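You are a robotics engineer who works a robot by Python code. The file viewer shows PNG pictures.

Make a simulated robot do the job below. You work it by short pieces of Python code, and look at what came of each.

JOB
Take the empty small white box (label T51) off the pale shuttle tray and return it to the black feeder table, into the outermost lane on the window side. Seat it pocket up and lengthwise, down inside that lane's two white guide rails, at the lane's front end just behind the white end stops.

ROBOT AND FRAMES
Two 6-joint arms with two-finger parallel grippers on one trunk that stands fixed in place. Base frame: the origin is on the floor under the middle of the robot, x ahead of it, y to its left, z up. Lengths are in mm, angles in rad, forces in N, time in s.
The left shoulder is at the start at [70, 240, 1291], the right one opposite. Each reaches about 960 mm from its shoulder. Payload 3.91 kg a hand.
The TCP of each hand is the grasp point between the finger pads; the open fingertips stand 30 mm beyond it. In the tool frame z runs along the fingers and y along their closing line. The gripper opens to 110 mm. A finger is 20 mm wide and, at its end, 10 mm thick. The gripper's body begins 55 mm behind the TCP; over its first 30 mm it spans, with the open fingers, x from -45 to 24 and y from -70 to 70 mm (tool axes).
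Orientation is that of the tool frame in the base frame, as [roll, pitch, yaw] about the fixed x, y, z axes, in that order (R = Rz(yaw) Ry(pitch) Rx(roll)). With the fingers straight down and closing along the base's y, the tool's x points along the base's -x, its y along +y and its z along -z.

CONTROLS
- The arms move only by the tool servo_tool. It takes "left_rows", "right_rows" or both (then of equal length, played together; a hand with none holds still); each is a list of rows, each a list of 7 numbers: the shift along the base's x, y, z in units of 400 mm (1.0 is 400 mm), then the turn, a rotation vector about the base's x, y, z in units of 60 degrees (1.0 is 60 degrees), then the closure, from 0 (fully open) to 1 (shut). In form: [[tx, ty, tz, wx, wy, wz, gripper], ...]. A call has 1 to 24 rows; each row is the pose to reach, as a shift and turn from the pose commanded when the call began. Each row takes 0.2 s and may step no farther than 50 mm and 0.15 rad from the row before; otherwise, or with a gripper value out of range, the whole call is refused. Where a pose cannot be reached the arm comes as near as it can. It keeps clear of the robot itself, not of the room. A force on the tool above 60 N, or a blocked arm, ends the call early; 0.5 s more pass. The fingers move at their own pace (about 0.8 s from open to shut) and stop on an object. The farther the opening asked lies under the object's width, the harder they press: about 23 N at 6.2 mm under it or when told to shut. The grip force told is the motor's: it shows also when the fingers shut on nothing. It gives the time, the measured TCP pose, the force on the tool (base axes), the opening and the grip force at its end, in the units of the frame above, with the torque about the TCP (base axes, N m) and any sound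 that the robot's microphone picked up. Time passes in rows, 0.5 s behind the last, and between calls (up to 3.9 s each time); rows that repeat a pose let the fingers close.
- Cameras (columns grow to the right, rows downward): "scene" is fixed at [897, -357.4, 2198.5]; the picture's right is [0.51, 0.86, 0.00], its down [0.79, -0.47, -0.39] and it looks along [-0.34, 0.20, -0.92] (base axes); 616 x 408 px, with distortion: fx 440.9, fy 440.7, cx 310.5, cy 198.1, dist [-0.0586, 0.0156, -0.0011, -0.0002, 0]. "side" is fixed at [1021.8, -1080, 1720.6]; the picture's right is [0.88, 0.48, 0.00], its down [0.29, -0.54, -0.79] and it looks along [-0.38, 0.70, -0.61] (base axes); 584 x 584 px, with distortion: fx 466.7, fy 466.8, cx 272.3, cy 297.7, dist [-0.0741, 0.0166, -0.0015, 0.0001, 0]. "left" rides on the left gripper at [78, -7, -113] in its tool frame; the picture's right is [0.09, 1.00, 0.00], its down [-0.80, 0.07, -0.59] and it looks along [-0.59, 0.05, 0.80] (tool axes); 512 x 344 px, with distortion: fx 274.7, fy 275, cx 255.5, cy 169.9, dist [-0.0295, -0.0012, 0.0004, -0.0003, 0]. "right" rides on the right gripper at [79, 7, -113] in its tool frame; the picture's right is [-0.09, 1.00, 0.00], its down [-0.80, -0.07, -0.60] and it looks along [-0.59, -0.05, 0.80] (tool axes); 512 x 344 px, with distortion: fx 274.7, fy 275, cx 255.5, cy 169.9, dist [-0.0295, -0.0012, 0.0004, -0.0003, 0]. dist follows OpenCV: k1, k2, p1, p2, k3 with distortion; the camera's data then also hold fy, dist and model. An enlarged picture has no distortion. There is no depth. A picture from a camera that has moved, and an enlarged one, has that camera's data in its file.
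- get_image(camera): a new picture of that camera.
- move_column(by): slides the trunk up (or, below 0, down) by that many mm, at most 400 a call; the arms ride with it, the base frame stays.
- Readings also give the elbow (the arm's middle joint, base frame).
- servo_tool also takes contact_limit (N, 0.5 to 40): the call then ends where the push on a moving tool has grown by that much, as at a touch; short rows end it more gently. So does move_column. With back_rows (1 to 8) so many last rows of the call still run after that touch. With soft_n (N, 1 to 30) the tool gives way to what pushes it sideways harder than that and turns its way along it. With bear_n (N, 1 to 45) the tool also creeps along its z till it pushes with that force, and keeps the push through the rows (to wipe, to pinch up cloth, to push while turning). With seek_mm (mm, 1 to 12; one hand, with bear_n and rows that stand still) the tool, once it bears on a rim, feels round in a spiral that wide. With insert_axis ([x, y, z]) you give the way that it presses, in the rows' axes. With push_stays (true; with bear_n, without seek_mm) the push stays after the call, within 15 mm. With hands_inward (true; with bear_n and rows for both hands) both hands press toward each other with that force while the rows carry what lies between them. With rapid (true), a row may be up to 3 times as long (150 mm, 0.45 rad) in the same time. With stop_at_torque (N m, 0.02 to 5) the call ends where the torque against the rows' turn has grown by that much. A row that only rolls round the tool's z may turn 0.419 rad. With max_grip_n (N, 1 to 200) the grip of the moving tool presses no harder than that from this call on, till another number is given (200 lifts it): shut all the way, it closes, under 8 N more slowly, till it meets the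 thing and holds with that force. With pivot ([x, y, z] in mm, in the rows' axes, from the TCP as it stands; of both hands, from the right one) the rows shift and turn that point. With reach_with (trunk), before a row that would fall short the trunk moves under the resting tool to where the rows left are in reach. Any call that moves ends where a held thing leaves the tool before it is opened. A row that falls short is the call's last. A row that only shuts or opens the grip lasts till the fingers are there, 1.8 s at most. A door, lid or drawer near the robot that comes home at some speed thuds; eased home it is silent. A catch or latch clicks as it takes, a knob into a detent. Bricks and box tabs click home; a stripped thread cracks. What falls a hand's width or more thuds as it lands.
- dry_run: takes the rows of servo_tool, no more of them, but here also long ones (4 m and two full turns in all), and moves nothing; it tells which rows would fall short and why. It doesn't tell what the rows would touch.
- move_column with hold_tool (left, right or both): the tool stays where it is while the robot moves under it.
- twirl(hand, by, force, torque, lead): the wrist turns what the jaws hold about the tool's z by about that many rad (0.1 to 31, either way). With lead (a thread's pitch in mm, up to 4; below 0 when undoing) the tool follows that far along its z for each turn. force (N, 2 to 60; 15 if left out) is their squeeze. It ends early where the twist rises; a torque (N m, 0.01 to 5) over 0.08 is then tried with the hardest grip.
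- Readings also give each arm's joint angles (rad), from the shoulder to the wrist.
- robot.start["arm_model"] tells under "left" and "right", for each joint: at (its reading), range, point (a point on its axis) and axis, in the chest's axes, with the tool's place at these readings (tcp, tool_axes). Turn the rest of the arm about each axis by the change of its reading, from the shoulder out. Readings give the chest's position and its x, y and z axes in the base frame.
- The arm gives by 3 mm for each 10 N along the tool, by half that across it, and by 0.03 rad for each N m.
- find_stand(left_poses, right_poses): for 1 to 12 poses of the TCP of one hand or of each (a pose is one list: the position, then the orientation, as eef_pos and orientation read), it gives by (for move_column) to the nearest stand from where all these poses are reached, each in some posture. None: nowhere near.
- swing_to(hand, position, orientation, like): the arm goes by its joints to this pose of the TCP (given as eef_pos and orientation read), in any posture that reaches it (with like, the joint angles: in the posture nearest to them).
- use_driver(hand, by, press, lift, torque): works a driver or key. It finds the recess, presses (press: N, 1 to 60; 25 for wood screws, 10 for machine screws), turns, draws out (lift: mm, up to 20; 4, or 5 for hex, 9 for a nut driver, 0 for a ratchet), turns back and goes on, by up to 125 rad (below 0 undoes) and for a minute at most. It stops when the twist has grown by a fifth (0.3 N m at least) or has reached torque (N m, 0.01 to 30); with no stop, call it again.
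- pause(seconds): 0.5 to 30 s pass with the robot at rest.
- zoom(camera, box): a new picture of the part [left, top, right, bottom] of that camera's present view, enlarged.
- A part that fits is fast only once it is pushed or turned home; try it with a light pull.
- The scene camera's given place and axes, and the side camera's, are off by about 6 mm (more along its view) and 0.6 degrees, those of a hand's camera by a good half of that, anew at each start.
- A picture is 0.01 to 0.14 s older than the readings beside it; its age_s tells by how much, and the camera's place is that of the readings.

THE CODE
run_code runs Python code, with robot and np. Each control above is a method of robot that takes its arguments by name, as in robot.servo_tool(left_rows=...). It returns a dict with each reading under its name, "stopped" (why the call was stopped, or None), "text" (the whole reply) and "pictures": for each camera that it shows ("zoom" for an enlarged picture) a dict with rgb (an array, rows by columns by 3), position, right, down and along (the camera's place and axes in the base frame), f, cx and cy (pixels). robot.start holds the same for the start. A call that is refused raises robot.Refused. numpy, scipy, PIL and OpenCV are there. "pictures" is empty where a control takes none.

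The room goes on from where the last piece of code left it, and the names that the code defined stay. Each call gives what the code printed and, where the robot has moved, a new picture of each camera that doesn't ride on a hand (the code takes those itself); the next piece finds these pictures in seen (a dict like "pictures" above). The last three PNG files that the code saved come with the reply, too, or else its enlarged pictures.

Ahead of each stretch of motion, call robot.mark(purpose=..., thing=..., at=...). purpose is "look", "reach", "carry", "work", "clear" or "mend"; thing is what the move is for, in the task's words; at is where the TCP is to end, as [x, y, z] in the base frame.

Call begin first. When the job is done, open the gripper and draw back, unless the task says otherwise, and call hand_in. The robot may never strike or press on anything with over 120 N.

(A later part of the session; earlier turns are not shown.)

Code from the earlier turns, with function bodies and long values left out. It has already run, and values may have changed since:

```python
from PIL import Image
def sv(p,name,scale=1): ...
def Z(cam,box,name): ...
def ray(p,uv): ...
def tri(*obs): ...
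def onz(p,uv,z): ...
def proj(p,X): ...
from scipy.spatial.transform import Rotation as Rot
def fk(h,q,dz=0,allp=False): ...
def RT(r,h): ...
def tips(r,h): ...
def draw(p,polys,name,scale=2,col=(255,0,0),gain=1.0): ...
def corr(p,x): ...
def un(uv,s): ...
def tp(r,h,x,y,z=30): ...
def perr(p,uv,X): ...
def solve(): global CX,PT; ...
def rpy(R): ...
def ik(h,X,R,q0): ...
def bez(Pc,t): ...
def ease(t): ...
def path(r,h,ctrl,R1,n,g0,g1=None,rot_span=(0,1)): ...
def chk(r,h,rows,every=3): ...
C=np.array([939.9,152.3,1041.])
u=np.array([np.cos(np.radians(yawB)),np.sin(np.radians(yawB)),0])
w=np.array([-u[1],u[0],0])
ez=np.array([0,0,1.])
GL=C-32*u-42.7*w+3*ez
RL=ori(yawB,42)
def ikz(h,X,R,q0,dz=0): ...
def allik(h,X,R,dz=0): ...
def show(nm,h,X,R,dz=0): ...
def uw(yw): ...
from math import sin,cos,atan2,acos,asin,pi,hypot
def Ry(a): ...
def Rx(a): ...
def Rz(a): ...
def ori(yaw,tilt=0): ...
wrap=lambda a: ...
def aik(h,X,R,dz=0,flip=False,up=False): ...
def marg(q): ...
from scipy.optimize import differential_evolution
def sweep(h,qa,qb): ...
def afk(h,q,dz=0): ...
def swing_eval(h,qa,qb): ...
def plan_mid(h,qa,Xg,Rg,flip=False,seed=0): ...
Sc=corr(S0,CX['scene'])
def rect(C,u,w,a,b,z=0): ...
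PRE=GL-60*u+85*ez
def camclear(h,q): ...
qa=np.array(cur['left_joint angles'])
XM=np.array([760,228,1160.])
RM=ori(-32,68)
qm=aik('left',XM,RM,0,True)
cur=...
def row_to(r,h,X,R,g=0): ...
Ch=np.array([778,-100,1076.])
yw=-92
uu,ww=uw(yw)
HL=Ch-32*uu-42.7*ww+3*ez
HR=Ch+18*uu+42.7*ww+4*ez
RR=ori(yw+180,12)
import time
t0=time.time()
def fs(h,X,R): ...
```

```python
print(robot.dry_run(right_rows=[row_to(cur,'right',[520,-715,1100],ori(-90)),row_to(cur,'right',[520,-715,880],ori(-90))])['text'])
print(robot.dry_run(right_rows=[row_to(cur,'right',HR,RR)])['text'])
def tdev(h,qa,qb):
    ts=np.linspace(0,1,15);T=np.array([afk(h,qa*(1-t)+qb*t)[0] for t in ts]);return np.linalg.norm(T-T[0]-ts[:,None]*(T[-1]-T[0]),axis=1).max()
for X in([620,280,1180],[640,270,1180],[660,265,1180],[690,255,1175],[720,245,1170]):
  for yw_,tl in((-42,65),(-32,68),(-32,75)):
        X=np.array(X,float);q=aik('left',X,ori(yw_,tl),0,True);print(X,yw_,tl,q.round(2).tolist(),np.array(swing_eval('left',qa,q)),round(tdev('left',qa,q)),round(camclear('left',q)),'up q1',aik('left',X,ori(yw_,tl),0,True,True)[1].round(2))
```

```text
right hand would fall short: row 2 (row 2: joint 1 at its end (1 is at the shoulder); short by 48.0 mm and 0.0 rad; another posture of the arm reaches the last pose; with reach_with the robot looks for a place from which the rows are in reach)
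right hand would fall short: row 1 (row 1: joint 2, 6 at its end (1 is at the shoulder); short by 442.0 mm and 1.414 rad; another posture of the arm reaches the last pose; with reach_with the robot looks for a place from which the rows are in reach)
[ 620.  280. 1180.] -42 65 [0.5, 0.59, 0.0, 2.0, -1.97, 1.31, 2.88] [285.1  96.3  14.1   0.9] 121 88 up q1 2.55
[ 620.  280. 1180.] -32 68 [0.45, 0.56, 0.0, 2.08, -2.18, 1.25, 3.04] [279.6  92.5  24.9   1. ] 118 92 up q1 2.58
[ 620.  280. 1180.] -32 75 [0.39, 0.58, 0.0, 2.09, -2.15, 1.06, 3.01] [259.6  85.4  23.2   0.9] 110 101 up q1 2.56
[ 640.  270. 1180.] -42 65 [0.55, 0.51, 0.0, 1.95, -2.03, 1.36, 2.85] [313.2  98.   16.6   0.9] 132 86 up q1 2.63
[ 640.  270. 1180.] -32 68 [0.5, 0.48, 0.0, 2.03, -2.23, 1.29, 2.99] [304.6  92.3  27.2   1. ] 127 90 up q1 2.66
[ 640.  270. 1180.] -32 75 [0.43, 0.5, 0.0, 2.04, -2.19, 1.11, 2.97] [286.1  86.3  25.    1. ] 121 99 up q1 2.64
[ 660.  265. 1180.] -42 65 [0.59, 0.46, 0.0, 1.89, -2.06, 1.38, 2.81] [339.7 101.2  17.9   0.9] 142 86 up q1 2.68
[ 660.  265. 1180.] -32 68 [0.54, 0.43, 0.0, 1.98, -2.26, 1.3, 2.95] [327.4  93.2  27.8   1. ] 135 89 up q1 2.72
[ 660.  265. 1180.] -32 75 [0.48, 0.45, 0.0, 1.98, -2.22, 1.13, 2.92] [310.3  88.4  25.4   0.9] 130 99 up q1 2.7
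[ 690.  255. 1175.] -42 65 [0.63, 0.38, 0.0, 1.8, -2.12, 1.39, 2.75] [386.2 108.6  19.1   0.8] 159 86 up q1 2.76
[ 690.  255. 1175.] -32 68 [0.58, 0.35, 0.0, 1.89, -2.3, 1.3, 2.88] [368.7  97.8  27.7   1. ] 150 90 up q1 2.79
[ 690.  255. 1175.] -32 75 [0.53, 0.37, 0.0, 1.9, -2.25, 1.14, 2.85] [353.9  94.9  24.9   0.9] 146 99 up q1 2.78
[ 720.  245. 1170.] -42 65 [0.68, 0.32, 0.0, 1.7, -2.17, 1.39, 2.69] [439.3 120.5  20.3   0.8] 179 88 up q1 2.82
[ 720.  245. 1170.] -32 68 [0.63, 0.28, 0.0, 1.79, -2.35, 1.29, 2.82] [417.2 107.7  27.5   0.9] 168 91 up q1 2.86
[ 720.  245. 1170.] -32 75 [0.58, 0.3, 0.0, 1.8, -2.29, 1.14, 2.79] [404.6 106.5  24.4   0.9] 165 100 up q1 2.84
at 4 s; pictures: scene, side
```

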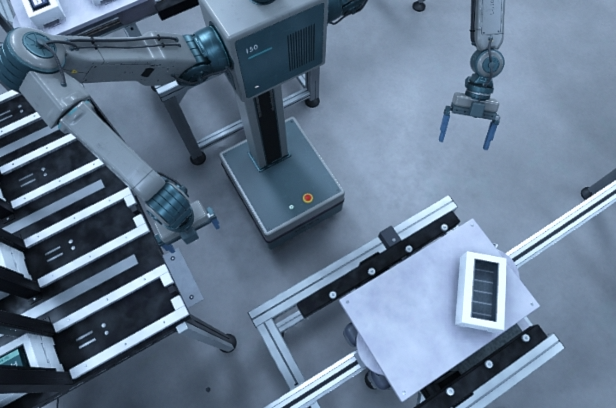

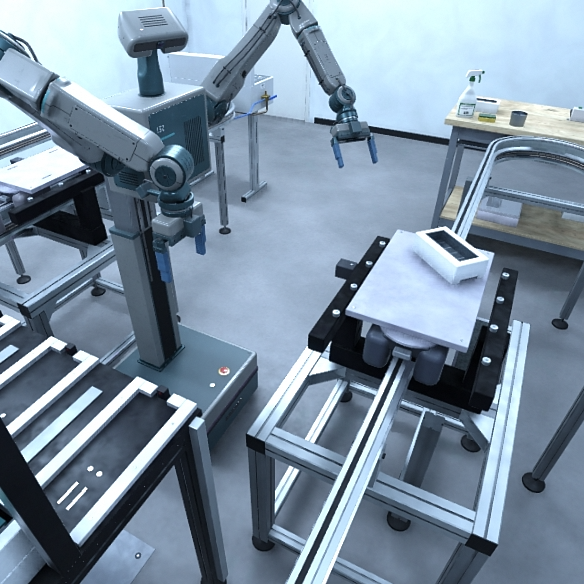

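```python
robot.mark(purpose='reach',thing='small white box T51',at=GL.tolist())
for X,yw_,tl in(([665,262,1180],-38,72),([645,268,1185],-42,72),([665,262,1220],-42,72)):
    XM=np.array(X,float);RM=ori(yw_,tl);qm=aik('left',XM,RM,0,True);print(qm.round(2).tolist(),aik('left',XM,RM,0,True,True)[1])
    try:
        cur=robot.swing_to(hand='left',position=XM.tolist(),orientation=rpy(RM),like=qm.tolist())
    except robot.Refused as e:
        print('refused',e);continue
    print(cur['text'])
    L2=robot.get_image(camera='left')['pictures']['left'];cur2=cur
    Image.fromarray(L2['rgb'][::-1,::-1]).resize((1536,1032),Image.LANCZOS).save('a.png')
    break
```

```text
[0.53, 0.45, 0.0, 1.92, -2.1, 1.21, 2.83] 2.6899675672301804
refused it found no way there; nothing moved
[0.51, 0.52, 0.0, 1.94, -1.98, 1.2, 2.81] 2.6167825266314395
refused it found no way there; nothing moved
[0.62, 0.47, 0.0, 1.9, -2.01, 1.29, 2.83] 2.6693980305451417
refused it found no way there; nothing moved
at 4 s; pictures: scene, side
```

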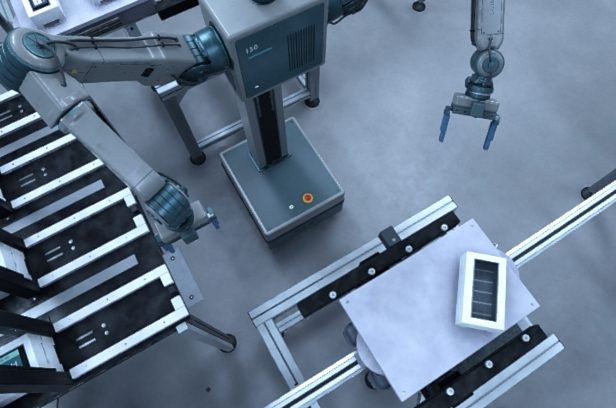

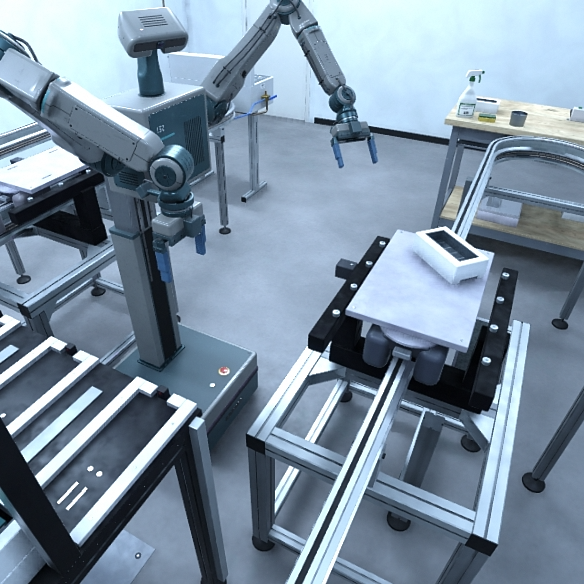

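```python
PRE=GL-50*u+60*ez
def search(lim,seed=0):
    def f(x,full=False):
        X=np.array(x[:3]);R=ori(x[3],x[4]);q=aik('left',X,R);Ls,dev,sink,rot=swing_eval('left',qa,q);td=tdev('left',qa,q)
        up=aik('left',X,R,0,True,True)[1];ang=acos(np.clip((np.trace(R.T@RL)-1)/2,-1,1))
        if full: return x.round(0).tolist(),q.round(2).tolist(),np.array([Ls,dev,td,sink,rot]),round(up,2),round(camclear('left',q))
        return Ls+np.linalg.norm(PRE-X)+100*(rot+ang)+10*max(0,td-lim)+10*max(0,sink-15)+3000*max(0,2.66-up)+20*max(0,92-camclear('left',q))
    s=differential_evolution(f,[(550,820),(200,560),(1140,1260),(-50,25),(60,85)],seed=seed,maxiter=30,popsize=8,polish=False)
    print(lim,round(s.fun),f(s.x,True));return s.x
cands=[search(l) for l in(180,160,140)]
```

```text
180 734 ([557.0, 292.0, 1158.0, -8.0, 84.0], [0.11, 0.48, 0.0, 2.37, 0.27, -0.94, 0.31], array([218.4,  92.5,  98.1,   9.9,   1. ]), np.float64(2.66), 107)
160 733 ([566.0, 281.0, 1159.0, -12.0, 85.0], [0.13, 0.48, 0.0, 2.33, 0.37, -0.9, 0.23], array([237.9,  94.7, 107.1,  11.3,   1. ]), np.float64(2.67), 108)
140 733 ([563.0, 283.0, 1144.0, -12.0, 85.0], [0.09, 0.48, 0.0, 2.32, 0.36, -0.85, 0.23], array([236.7,  95.4, 104.4,   8.7,   1. ]), np.float64(2.66), 109)
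at 4 s; pictures: none, as the robot has not moved
```

```python
for X,yw_,tl in(([610,285,1165],-14,80),([570,282,1160],-12,84)):
    XM=np.array(X,float);RM=ori(yw_,tl);qm=aik('left',XM,RM);print(qm.round(2).tolist(),aik('left',XM,RM,0,True,True)[1],swing_eval('left',qa,qm),tdev('left',qa,qm))
    rv=Rot.from_matrix(RL@RM.T).as_rotvec()
    print([round(camclear('left',aik('left',XM+(PRE-XM)*t,Rot.from_rotvec(rv*t).as_matrix()@RM))) for t in np.linspace(0,1,8)])
    robot.mark(purpose='reach',thing='small white box T51',at=XM.tolist())
    try:
        cur=robot.swing_to(hand='left',position=XM.tolist(),orientation=rpy(RM),like=qm.tolist())
    except robot.Refused as e:
        print('refused',e);continue
    print(cur['text'])
    L2=robot.get_image(camera='left')['pictures']['left'];cur2=cur
    Image.fromarray(L2['rgb'][::-1,::-1]).resize((1536,1032),Image.LANCZOS).save('a.png')
    break
```

```text
[0.28, 0.44, 0.0, 2.22, 0.49, -1.02, 0.12] 2.696870642515246 (np.float64(312.7850401106615), np.float64(127.51569255083508), np.float64(10.991698605493411), 1.019061197666487) 141.89718062677494
[104, 99, 93, 89, 86, 85, 86, 89]
refused it found no way there; nothing moved
[0.15, 0.47, 0.0, 2.33, 0.38, -0.92, 0.22] 2.6674206838095222 (np.float64(243.63891818375518), np.float64(97.47758978673885), np.float64(10.864828704276988), 0.9637260434628824) 110.16088706647403
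[107, 102, 96, 90, 86, 85, 85, 89]
refused it found no way there; nothing moved
at 4 s; pictures: scene, side
```

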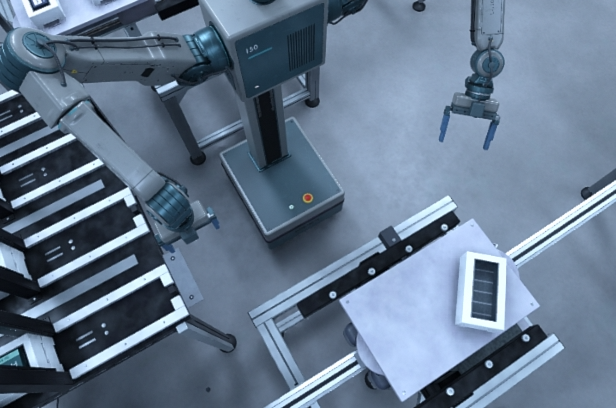

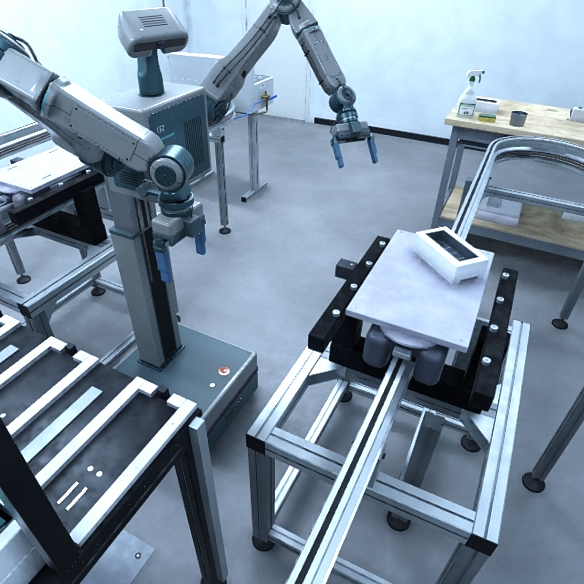

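```python
def jrows(r,h,qs,g,off=None):
    # rows from a joint path, with the model's offset at the start taken out
    X0,R0_,_,_=afk(h,np.array(r[h+'_joint angles']));Rm,tm=RT(r,h);d=(tm-X0) if off is None else np.array(off)
    return [row_to(r,h,afk(h,q)[0]+d,afk(h,q)[1],g) for q in qs]
print(afk('left',qa)[0],cur['left_eef_pos'])
XM=np.array([640,275,1165.]);RM=ori(-18,78);qm=aik('left',XM,RM)
qs=[qa+(qm-qa)*t for t in np.linspace(0,1,21)[1:]]
for off in([0,0,0],[-3,3,0],[-6,6,0],None):
    rows=jrows(cur,'left',qs,0,off)
    print(off,robot.dry_run(left_rows=rows+[row_to(cur,'left',PRE,RL)])['text'])
E=np.array([afk('left',q)[2] for q in qs]);T=np.array([afk('left',q)[0] for q in qs]);print(T[::2])
draw(corr(seen['side'],CX['side']),[E,T],'a.png');print(proj(Sc,E[::3]))
```

```text
[ 579.6  311.5 1187.5] [582.7, 310.1, 1183.3]
[0, 0, 0] left hand would fall short: row 4, 5, 6, 7, 8, 9, 10, 11, 12, 13, 14, 15, 16, 17, 19, 20, 21 (row 4: the arm can't take that pose from this posture; short by 9.0 mm and 0.035 rad; another posture of the arm reaches the last pose; with reach_with the robot looks for a place from which the rows are in reach)
[-3, 3, 0] left hand would fall short: row 4, 5, 6, 7, 8, 9, 10, 11, 12, 13, 14, 15, 16, 17, 19, 20, 21 (row 4: the arm can't take that pose from this posture; short by 16.0 mm and 0.07 rad; another posture of the arm reaches the last pose; with reach_with the robot looks for a place from which the rows are in reach)
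[-6, 6, 0] left hand would fall short: row 5, 6, 7, 8, 9, 10, 11, 12, 13, 14, 15, 16, 17, 18, 19, 20, 21 (row 5: joint 6 at its end (1 is at the shoulder); short by 17.0 mm and 0.087 rad; another posture of the arm reaches the last pose; with reach_with the robot looks for a place from which the rows are in reach)
None left hand would fall short: row 4, 5, 6, 7, 19, 20, 21 (row 4: the arm can't take that pose from this posture; short by 7.0 mm and 0.035 rad; another posture of the arm reaches the last pose; with reach_with the robot looks for a place from which the rows are in reach)
[[ 585.5  334.4 1199.6]
 [ 592.   378.1 1216.5]
 [ 593.6  416.  1222.8]
 [ 593.1  444.6 1218.9]
 [ 593.3  460.9 1206.7]
 [ 596.4  462.2 1189.3]
 [ 603.3  447.3 1171. ]
 [ 613.7  415.9 1156.7]
 [ 625.7  369.  1150.7]
 [ 636.4  308.9 1156.7]]
[[ 484.9 -107. ]
 [ 482.1  -99.9]
 [ 470.8  -75.6]
 [ 455.7  -41.6]
 [ 439.5   -3.4]
 [ 422.7   35.1]
 [ 404.8   70.9]]
at 4 s; pictures: scene, side, a.png
```

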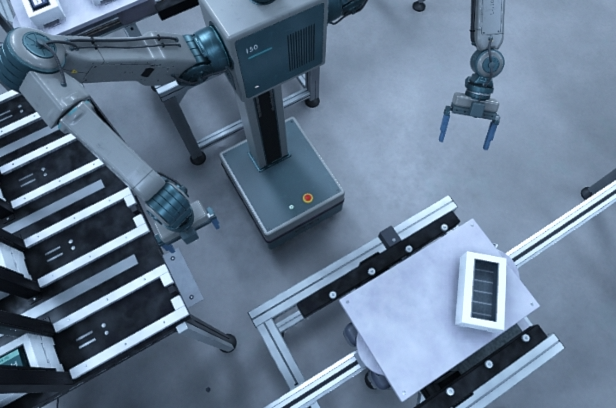

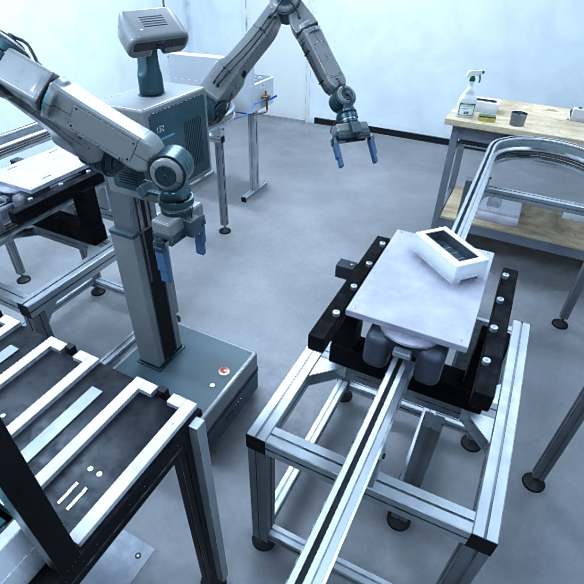

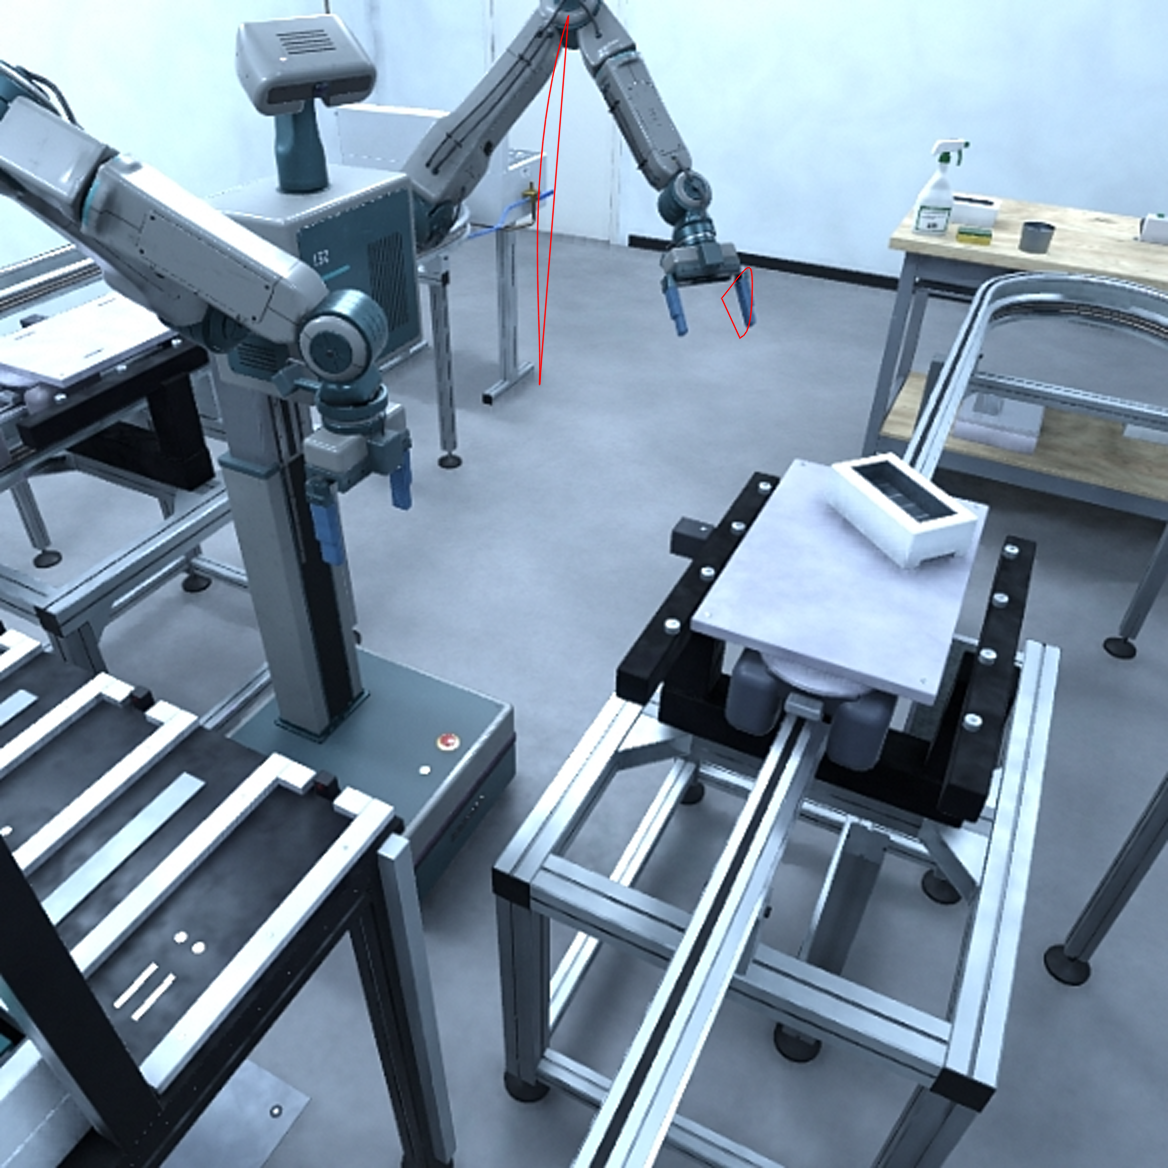

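```python
def short(t): return t.split('; another')[0].split('; with')[0]
XM=np.array([665,262,1180.]);RM=ori(-38,72);qm=aik('left',XM,RM,0,True)
qs=[qa+(qm-qa)*t for t in np.linspace(0,1,21)[1:]]
for off in([0,0,0],[-3,3,0],[-6,6,0],[-12,12,0],None):
    rows=jrows(cur,'left',qs,0,off)
    print(off,short(robot.dry_run(left_rows=rows+[row_to(cur,'left',PRE,RL)])['text']))
print([q.round(2).tolist() for q in qs])
```

```text
[0, 0, 0] every row is in reach
[-3, 3, 0] left hand would fall short: row 8, 9, 10 (row 8: the arm can't take that pose from this posture; short by 5.0 mm and 0.017 rad
[-6, 6, 0] left hand would fall short: row 8, 9, 10, 11 (row 8: the arm can't take that pose from this posture; short by 9.0 mm and 0.035 rad
[-12, 12, 0] left hand would fall short: row 7, 8, 9, 10, 11, 12 (row 7: the arm can't take that pose from this posture; short by 9.0 mm and 0.035 rad
None left hand would fall short: row 19, 20, 21 (row 19: joint 2 at its end (1 is at the shoulder); short by 8.0 mm and 0.017 rad
[[-0.43, 2.43, 0.0, 2.01, 0.38, 0.29, 1.59], [-0.38, 2.32, 0.0, 2.01, 0.25, 0.34, 1.66], [-0.33, 2.22, 0.0, 2.0, 0.12, 0.39, 1.72], [-0.28, 2.11, 0.0, 2.0, -0.01, 0.44, 1.79], [-0.23, 2.01, 0.0, 1.99, -0.14, 0.49, 1.85], [-0.18, 1.91, 0.0, 1.99, -0.27, 0.54, 1.92], [-0.12, 1.8, 0.0, 1.98, -0.41, 0.58, 1.98], [-0.07, 1.7, 0.0, 1.98, -0.54, 0.63, 2.05], [-0.02, 1.59, 0.0, 1.97, -0.67, 0.68, 2.11], [0.03, 1.49, 0.0, 1.97, -0.8, 0.73, 2.18], [0.08, 1.39, 0.0, 1.96, -0.93, 0.78, 2.24], [0.13, 1.28, 0.0, 1.96, -1.06, 0.83, 2.31], [0.18, 1.18, 0.0, 1.96, -1.19, 0.87, 2.37], [0.23, 1.07, 0.0, 1.95, -1.32, 0.92, 2.44], [0.28, 0.97, 0.0, 1.95, -1.45, 0.97, 2.5], [0.33, 0.87, 0.0, 1.94, -1.58, 1.02, 2.57], [0.38, 0.76, 0.0, 1.94, -1.71, 1.07, 2.64], [0.43, 0.66, 0.0, 1.93, -1.84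, 1.12, 2.7], [0.48, 0.56, 0.0, 1.93, -1.97, 1.16, 2.77], [0.53, 0.45, 0.0, 1.92, -2.1, 1.21, 2.83]]
at 4 s; pictures: scene, side
```

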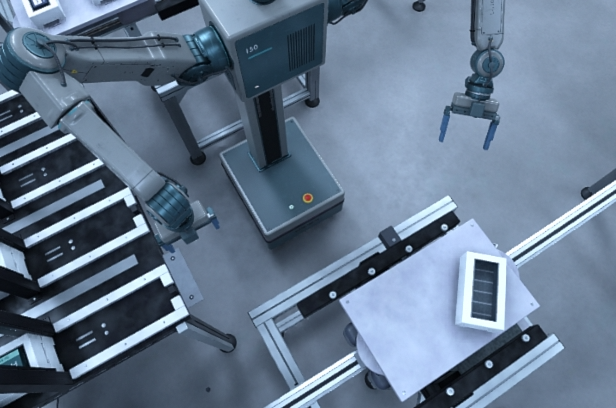

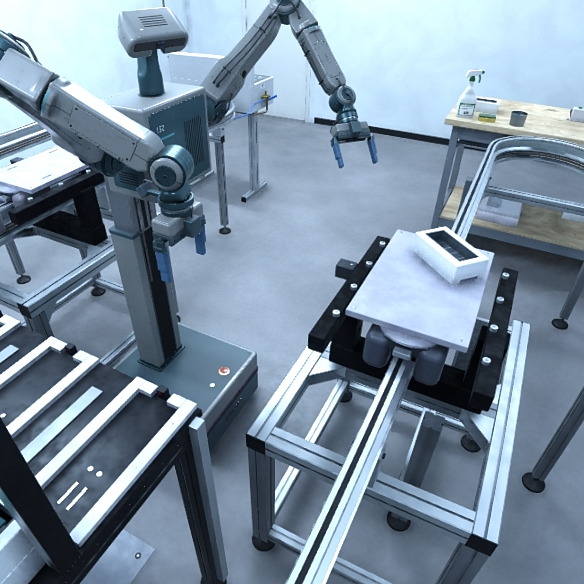

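```python
XM=np.array([700,252,1172.]);RM=ori(-32,74);qm=aik('left',XM,RM,0,True)
def ease2(t,k=.6): return (1-k)*t+k*ease(t)
qs=[qa+(qm-qa)*ease2(t) for t in np.linspace(0,1,23)[1:]]
rows=jrows(cur,'left',qs,0,[-1,1,0])
dr=robot.dry_run(left_rows=rows+[row_to(cur,'left',PRE,RL)])['text'];print(dr)
if 'every row' in dr:
    robot.mark(purpose='reach',thing='small white box T51',at=XM.tolist())
    cur=robot.servo_tool(left_rows=rows);print(cur['text'])
    L2=robot.get_image(camera='left')['pictures']['left'];cur2=cur
    Image.fromarray(L2['rgb'][::-1,::-1]).resize((1536,1032),Image.LANCZOS).save('a.png')
```

```text
left hand would fall short: row 10 (row 10: the arm can't take that pose from this posture; short by 11.0 mm and 0.035 rad; another posture of the arm reaches the last pose; with reach_with the robot looks for a place from which the rows are in reach)
at 4 s; pictures: scene, side
```

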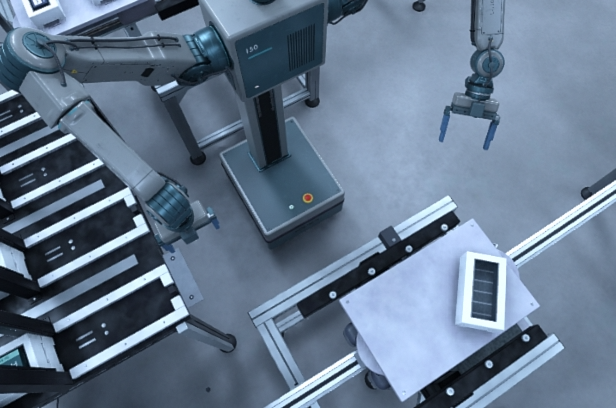

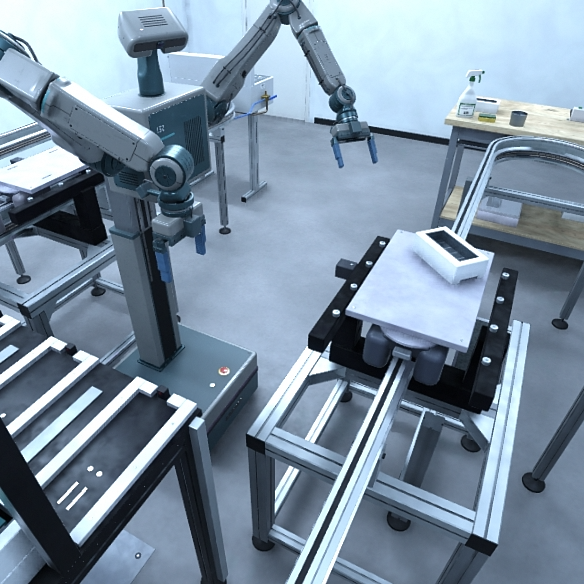

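```python
good=None
for k,off in((.5,[-.5,.5,0]),(.3,[-.5,.5,0]),(.5,[0,0,0]),(.3,[0,0,0]),(0,[-.5,.5,0]),(0,[0,0,0])):
    qs=[qa+(qm-qa)*ease2(t,k) for t in np.linspace(0,1,24)[1:]]
    rows=jrows(cur,'left',qs,0,off)
    dr=robot.dry_run(left_rows=rows+[row_to(cur,'left',PRE,RL)])['text'];print(k,off,short(dr))
    if 'every row' in dr and good is None: good=rows
if good:
    robot.mark(purpose='reach',thing='small white box T51',at=XM.tolist())
    cur=robot.servo_tool(left_rows=good);print(cur['text'])
    L2=robot.get_image(camera='left')['pictures']['left'];cur2=cur
    Image.fromarray(L2['rgb'][::-1,::-1]).resize((1536,1032),Image.LANCZOS).save('a.png')
```

```text
0.5 [-0.5, 0.5, 0] left hand would fall short: row 10, 11 (row 10: the arm can't take that pose from this posture; short by 5.0 mm and 0.017 rad
0.3 [-0.5, 0.5, 0] left hand would fall short: row 10, 11 (row 10: the arm can't take that pose from this posture; short by 7.0 mm and 0.017 rad
0.5 [0, 0, 0] left hand would fall short: row 10 (row 10: the arm can't take that pose from this posture; short by 4.0 mm and 0.017 rad
0.3 [0, 0, 0] left hand would fall short: row 10 (row 10: the arm can't take that pose from this posture; short by 5.0 mm and 0.017 rad
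0 [-0.5, 0.5, 0] left hand would fall short: row 10 (row 10: the arm can't take that pose from this posture; short by 7.0 mm and 0.017 rad
0 [0, 0, 0] left hand would fall short: row 10 (row 10: the arm can't take that pose from this posture; short by 8.0 mm and 0.035 rad
at 4 s; pictures: scene, side
```

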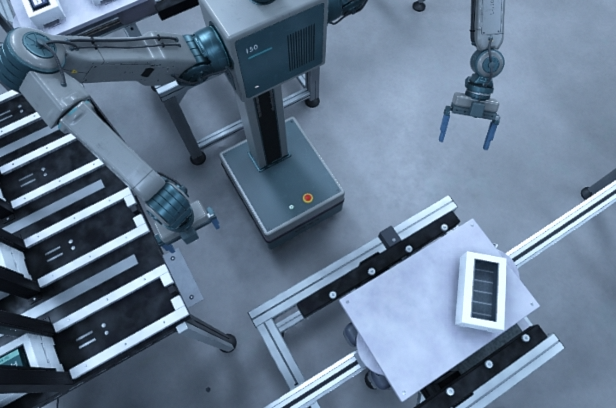

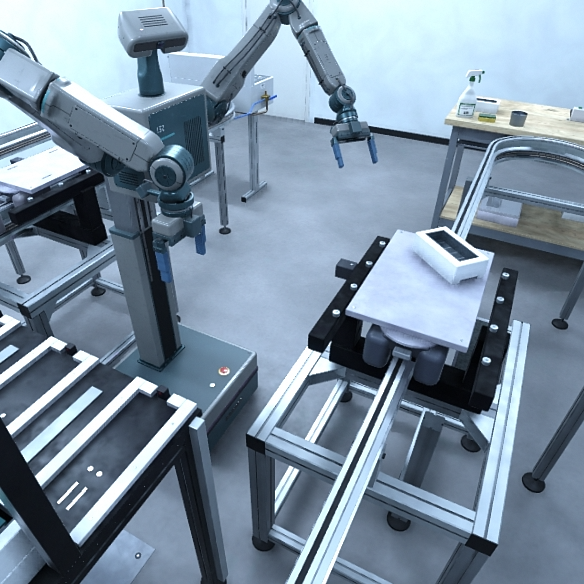

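```python
qs=[qa+(qm-qa)*ease2(t,.5) for t in np.linspace(0,1,24)[1:]]
rows=jrows(cur,'left',qs,0,[-.3,.3,0])
robot.mark(purpose='reach',thing='small white box T51',at=XM.tolist())
cur=robot.servo_tool(left_rows=rows);print(cur['text'])
L2=robot.get_image(camera='left')['pictures']['left'];cur2=cur
Image.fromarray(L2['rgb'][::-1,::-1]).resize((1536,1032),Image.LANCZOS).save('a.png')
```

```text
time: 6.3
left_eef_pos: [538.5, 397.2, 1213.7]
left_orientation: [3.061, 1.125, 2.148]
left_ft_force: [0.0, -0.6, -0.6]
left_torque: [-0.02, -0.01, 0.03]
left_opening: 110.0
left_grip_force: 0.0
left_joint angles: [0.035, 1.546, 0.0, 1.962, -0.815, 0.695, 2.229]
left_elbow: [87.6, 651.3, 1283.1]
left hand out of reach, approached as far as the arm can: row 10 (row 10: the arm can't take that pose from this posture; short by 5.0 mm and 0.017 rad)
right_eef_pos: [468.5, -436.6, 1195.9]
right_orientation: [-3.141, -0.002, 3.141]
right_ft_force: [-0.5, 0.5, 0.5]
right_torque: [-0.01, -0.01, -0.01]
right_opening: 109.9
right_grip_force: 0.0
right_joint angles: [-0.269, 2.36, 0.0, 1.997, -0.923, 1.019, -2.791]
right_elbow: [167.4, -531.4, 1567.4]
left joints allow a turn about the tool's z of: [5.236, -0.873]
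trunk travel left (down, up): [-786.0, 154.0]
chest position: [3.6, 0.4, 1290.5]
chest axes: [[1.0, 0.0, -0.0024], [0.0, 1.0, -0.0003], [0.0024, 0.0003, 1.0]]
at 6 s; pictures: scene, side, a.png
```

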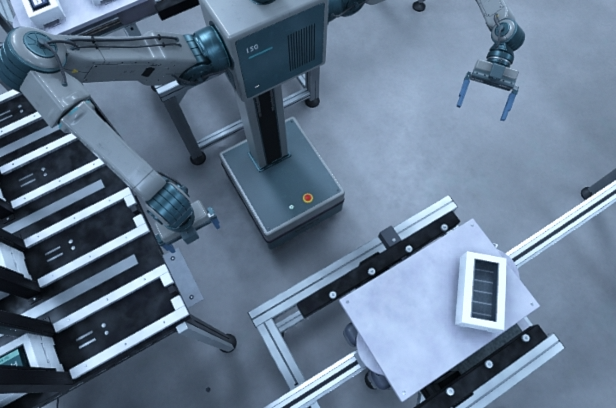

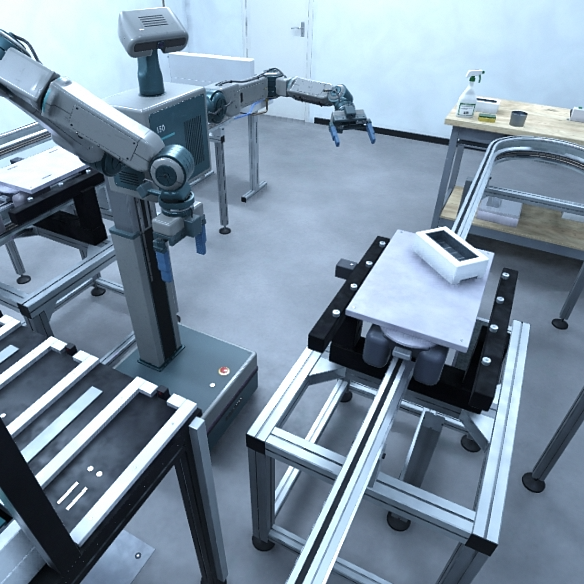

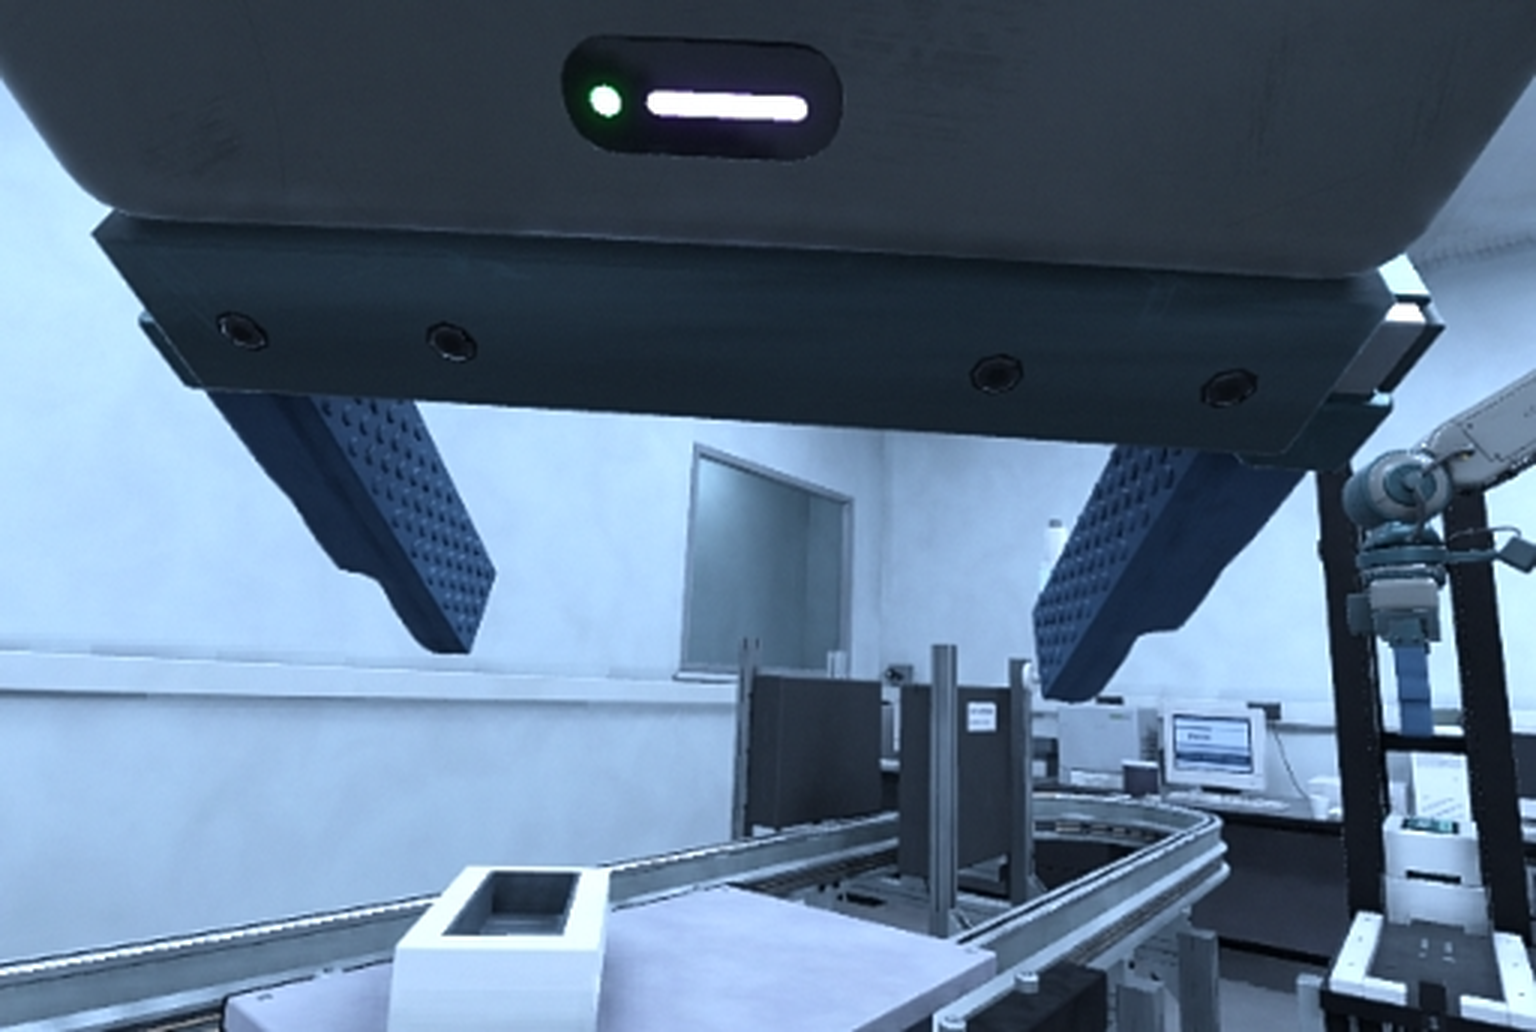

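```python
qa=np.array(cur['left_joint angles']);print(afk('left',qa)[0])
qP=aik('left',PRE,RL,0,True)
Rc,tc=RT(cur,'left');rv=Rot.from_matrix(RL@Rc.T).as_rotvec()
qc=aik('left',tc+(PRE-tc)*.22,Rot.from_rotvec(rv*.1).as_matrix()@Rc,0,True);print(qc.round(2).tolist(),qP.round(2).tolist())
n=18;rows=[]
for i in range(1,n+1):
    e=ease2(i/n,.85);q=bez([qa,qc,qP],e);X,R,E,W=afk('left',q)
    rows.append(row_to(cur,'left',X+(tc-afk('left',qa)[0])*(1-e),R,float(.5*min(1,1.4*e))))
    print(i,X,q.round(2).tolist(),round(camclear('left',q)),E)
A=np.array([[0]*7]+rows);print(np.linalg.norm(np.diff(A[:,:3],axis=0),axis=1).max()*400)
dr=robot.dry_run(left_rows=rows+[row_to(cur,'left',GL,RL,.5),row_to(cur,'left',GL+35*ez,RL,.5),row_to(cur,'left',HL,ori(yw,42),.5)])['text'];print(dr)
```

```text
[ 535.5  396.3 1216.3]
[0.51, 0.82, 0.0, 1.86, -1.61, 1.3, 2.63] [1.02, 0.03, 0.0, 1.04, -2.64, 1.49, 2.49]
1 [ 535.8  396.7 1215.4] [0.05, 1.52, 0.0, 1.96, -0.84, 0.71, 2.24] 110 [  89.9  649.6 1273.8]
2 [ 537.1  397.6 1213.5] [0.08, 1.48, 0.0, 1.95, -0.89, 0.75, 2.26] 110 [  91.9  648.4 1256.7]
3 [ 540.5  399.4 1210.4] [0.12, 1.42, 0.0, 1.94, -0.96, 0.8, 2.3] 110 [  96.2  645.3 1232.8]
4 [ 547.5  402.1 1206. ] [0.17, 1.34, 0.0, 1.92, -1.04, 0.86, 2.33] 109 [ 104.4  639.3 1203.7]
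5 [ 559.3  405.4 1200.2] [0.23, 1.25, 0.0, 1.89, -1.14, 0.92, 2.37] 109 [ 117.5  629.3 1171.3]
6 [ 576.6  408.9 1193. ] [0.29, 1.15, 0.0, 1.85, -1.26, 0.99, 2.41] 107 [ 136.5  614.3 1137.7]
7 [ 599.7  411.4 1184.5] [0.36, 1.04, 0.0, 1.81, -1.39, 1.06, 2.44] 106 [ 161.6  593.7 1105.7]
8 [ 628.1  411.4 1174.7] [0.44, 0.92, 0.0, 1.75, -1.53, 1.13, 2.47] 103 [ 192.1  567.4 1077.5]
9 [ 660.6  406.8 1163.8] [0.52, 0.81, 0.0, 1.68, -1.67, 1.2, 2.49] 101 [ 226.6  535.8 1055.4]
10 [ 695.5  395.9 1152.2] [0.59, 0.69, 0.0, 1.6, -1.81, 1.26, 2.51] 98 [ 263.2  499.8 1040.8]
11 [ 730.7  377.3 1140.5] [0.67, 0.57, 0.0, 1.52, -1.96, 1.31, 2.52] 96 [ 299.5  460.8 1034.3]
12 [ 763.7  350.9 1129.7] [0.74, 0.46, 0.0, 1.43, -2.1, 1.36, 2.53] 94 [ 333.3  420.4 1035.3]
13 [ 792.3  318.  1120.5] [0.81, 0.35, 0.0, 1.34, -2.23, 1.4, 2.52] 92 [ 362.7  380.5 1042.4]
14 [ 815.1  281.5 1113.5] [0.88, 0.25, 0.0, 1.25, -2.36, 1.43, 2.52] 91 [ 386.6  343.2 1053.6]
15 [ 831.6  245.2 1108.8] [0.93, 0.17, 0.0, 1.18, -2.46, 1.45, 2.51] 90 [ 404.6  310.3 1066.7]
16 [ 842.1  213.1 1106. ] [0.97, 0.11, 0.0, 1.11, -2.55, 1.47, 2.5] 89 [ 417.1  283.5 1079.2]
17 [ 847.9  188.9 1104.5] [1.0, 0.06, 0.0, 1.06, -2.61, 1.48, 2.49] 89 [ 424.8  264.3 1089.1]
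18 [ 850.4  175.6 1103.9] [1.02, 0.03, 0.0, 1.04, -2.64, 1.49, 2.49] 89 [ 428.5  254.  1094.7]
44.452262497300936
every row is in reach
at 6 s; pictures: scene, side
```

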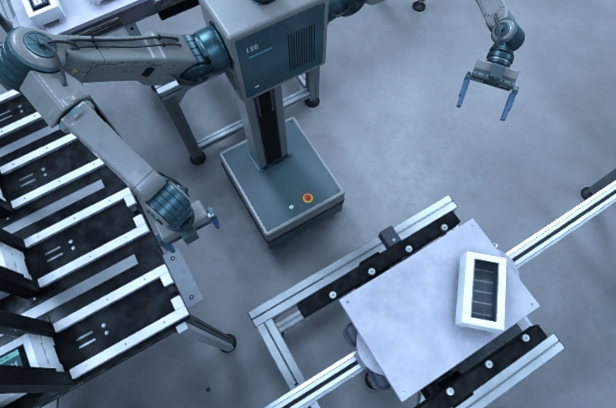

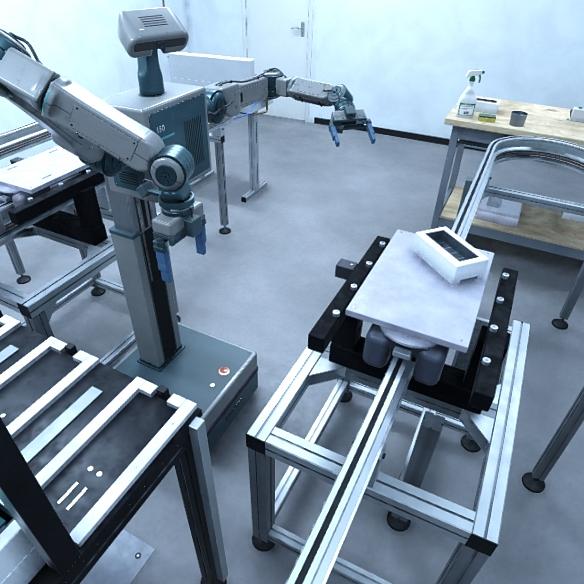

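```python
rows_b=rows
rows=path(cur,'left',[PRE-90*u+35*ez,PRE],RL,18,0,.5,rot_span=(.15,1))
for rw in rows[::2]:
    q=aik('left',tc+400*np.array(rw[:3]),Rot.from_rotvec(np.array(rw[3:6])*pi/3).as_matrix()@Rc,0,True);print(q.round(2).tolist(),round(camclear('left',q)))
dr=robot.dry_run(left_rows=rows+[row_to(cur,'left',GL,RL,.5)])['text'];print(dr)
if 'every row' not in dr: rows=rows_b
robot.mark(purpose='reach',thing='small white box T51',at=PRE.tolist())
cur=robot.servo_tool(left_rows=rows);print(cur['text'])
L3=robot.get_image(camera='left')['pictures']['left'];cur3=cur
draw(corr(L3,CX['left']),[rect(C,u,w,97,54),rect(C,u,w,81,34),rect(C,u,w,97,54,-60),rect(C,u,w,78.5,31.5,-32)],'a.png',3,gain=1.2)
```

```text
[0.16, 1.38, 0.0, 1.95, -1.04, 0.84, 2.39] 109
[0.33, 1.13, 0.0, 1.92, -1.3, 1.05, 2.53] 105
[0.48, 0.88, 0.0, 1.87, -1.54, 1.25, 2.6] 96
[0.61, 0.64, 0.0, 1.78, -1.8, 1.45, 2.64] 85
[0.72, 0.43, 0.0, 1.66, -2.06, 1.57, 2.61] 79
[0.81, 0.27, 0.0, 1.5, -2.28, 1.61, 2.56] 79
[0.9, 0.15, 0.0, 1.32, -2.46, 1.59, 2.52] 82
[0.97, 0.08, 0.0, 1.16, -2.58, 1.54, 2.5] 86
[1.01, 0.04, 0.0, 1.05, -2.64, 1.49, 2.49] 89
every row is in reach
time: 10.2
left_eef_pos: [851.0, 173.4, 1103.7]
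left_orientation: [-3.138, 0.731, 2.411]
left_ft_force: [-0.5, 0.0, -0.2]
left_torque: [0.02, 0.01, -0.03]
left_opening: 55.0
left_grip_force: 0.0
left_joint angles: [1.009, 0.035, 0.0, 1.07, -2.639, 1.504, 2.501]
left_elbow: [427.7, 254.9, 1087.3]
right_eef_pos: [468.0, -438.4, 1196.0]
right_orientation: [3.14, -0.002, -3.141]
right_ft_force: [0.4, 0.9, 0.2]
right_torque: [0.01, 0.0, 0.02]
right_opening: 109.9
right_grip_force: 0.2
right_joint angles: [-0.26, 2.354, 0.0, 2.002, -0.929, 1.023, -2.787]
right_elbow: [166.1, -530.9, 1566.5]
left joints allow a turn about the tool's z of: [5.411, -0.524]
trunk travel left (down, up): [-786.0, 154.0]
chest position: [3.8, -1.6, 1290.1]
chest axes: [[1.0, 0.0, -0.0035], [0.0, 1.0, 0.001], [0.0035, -0.001, 1.0]]
at 10 s; pictures: scene, side, a.png
```

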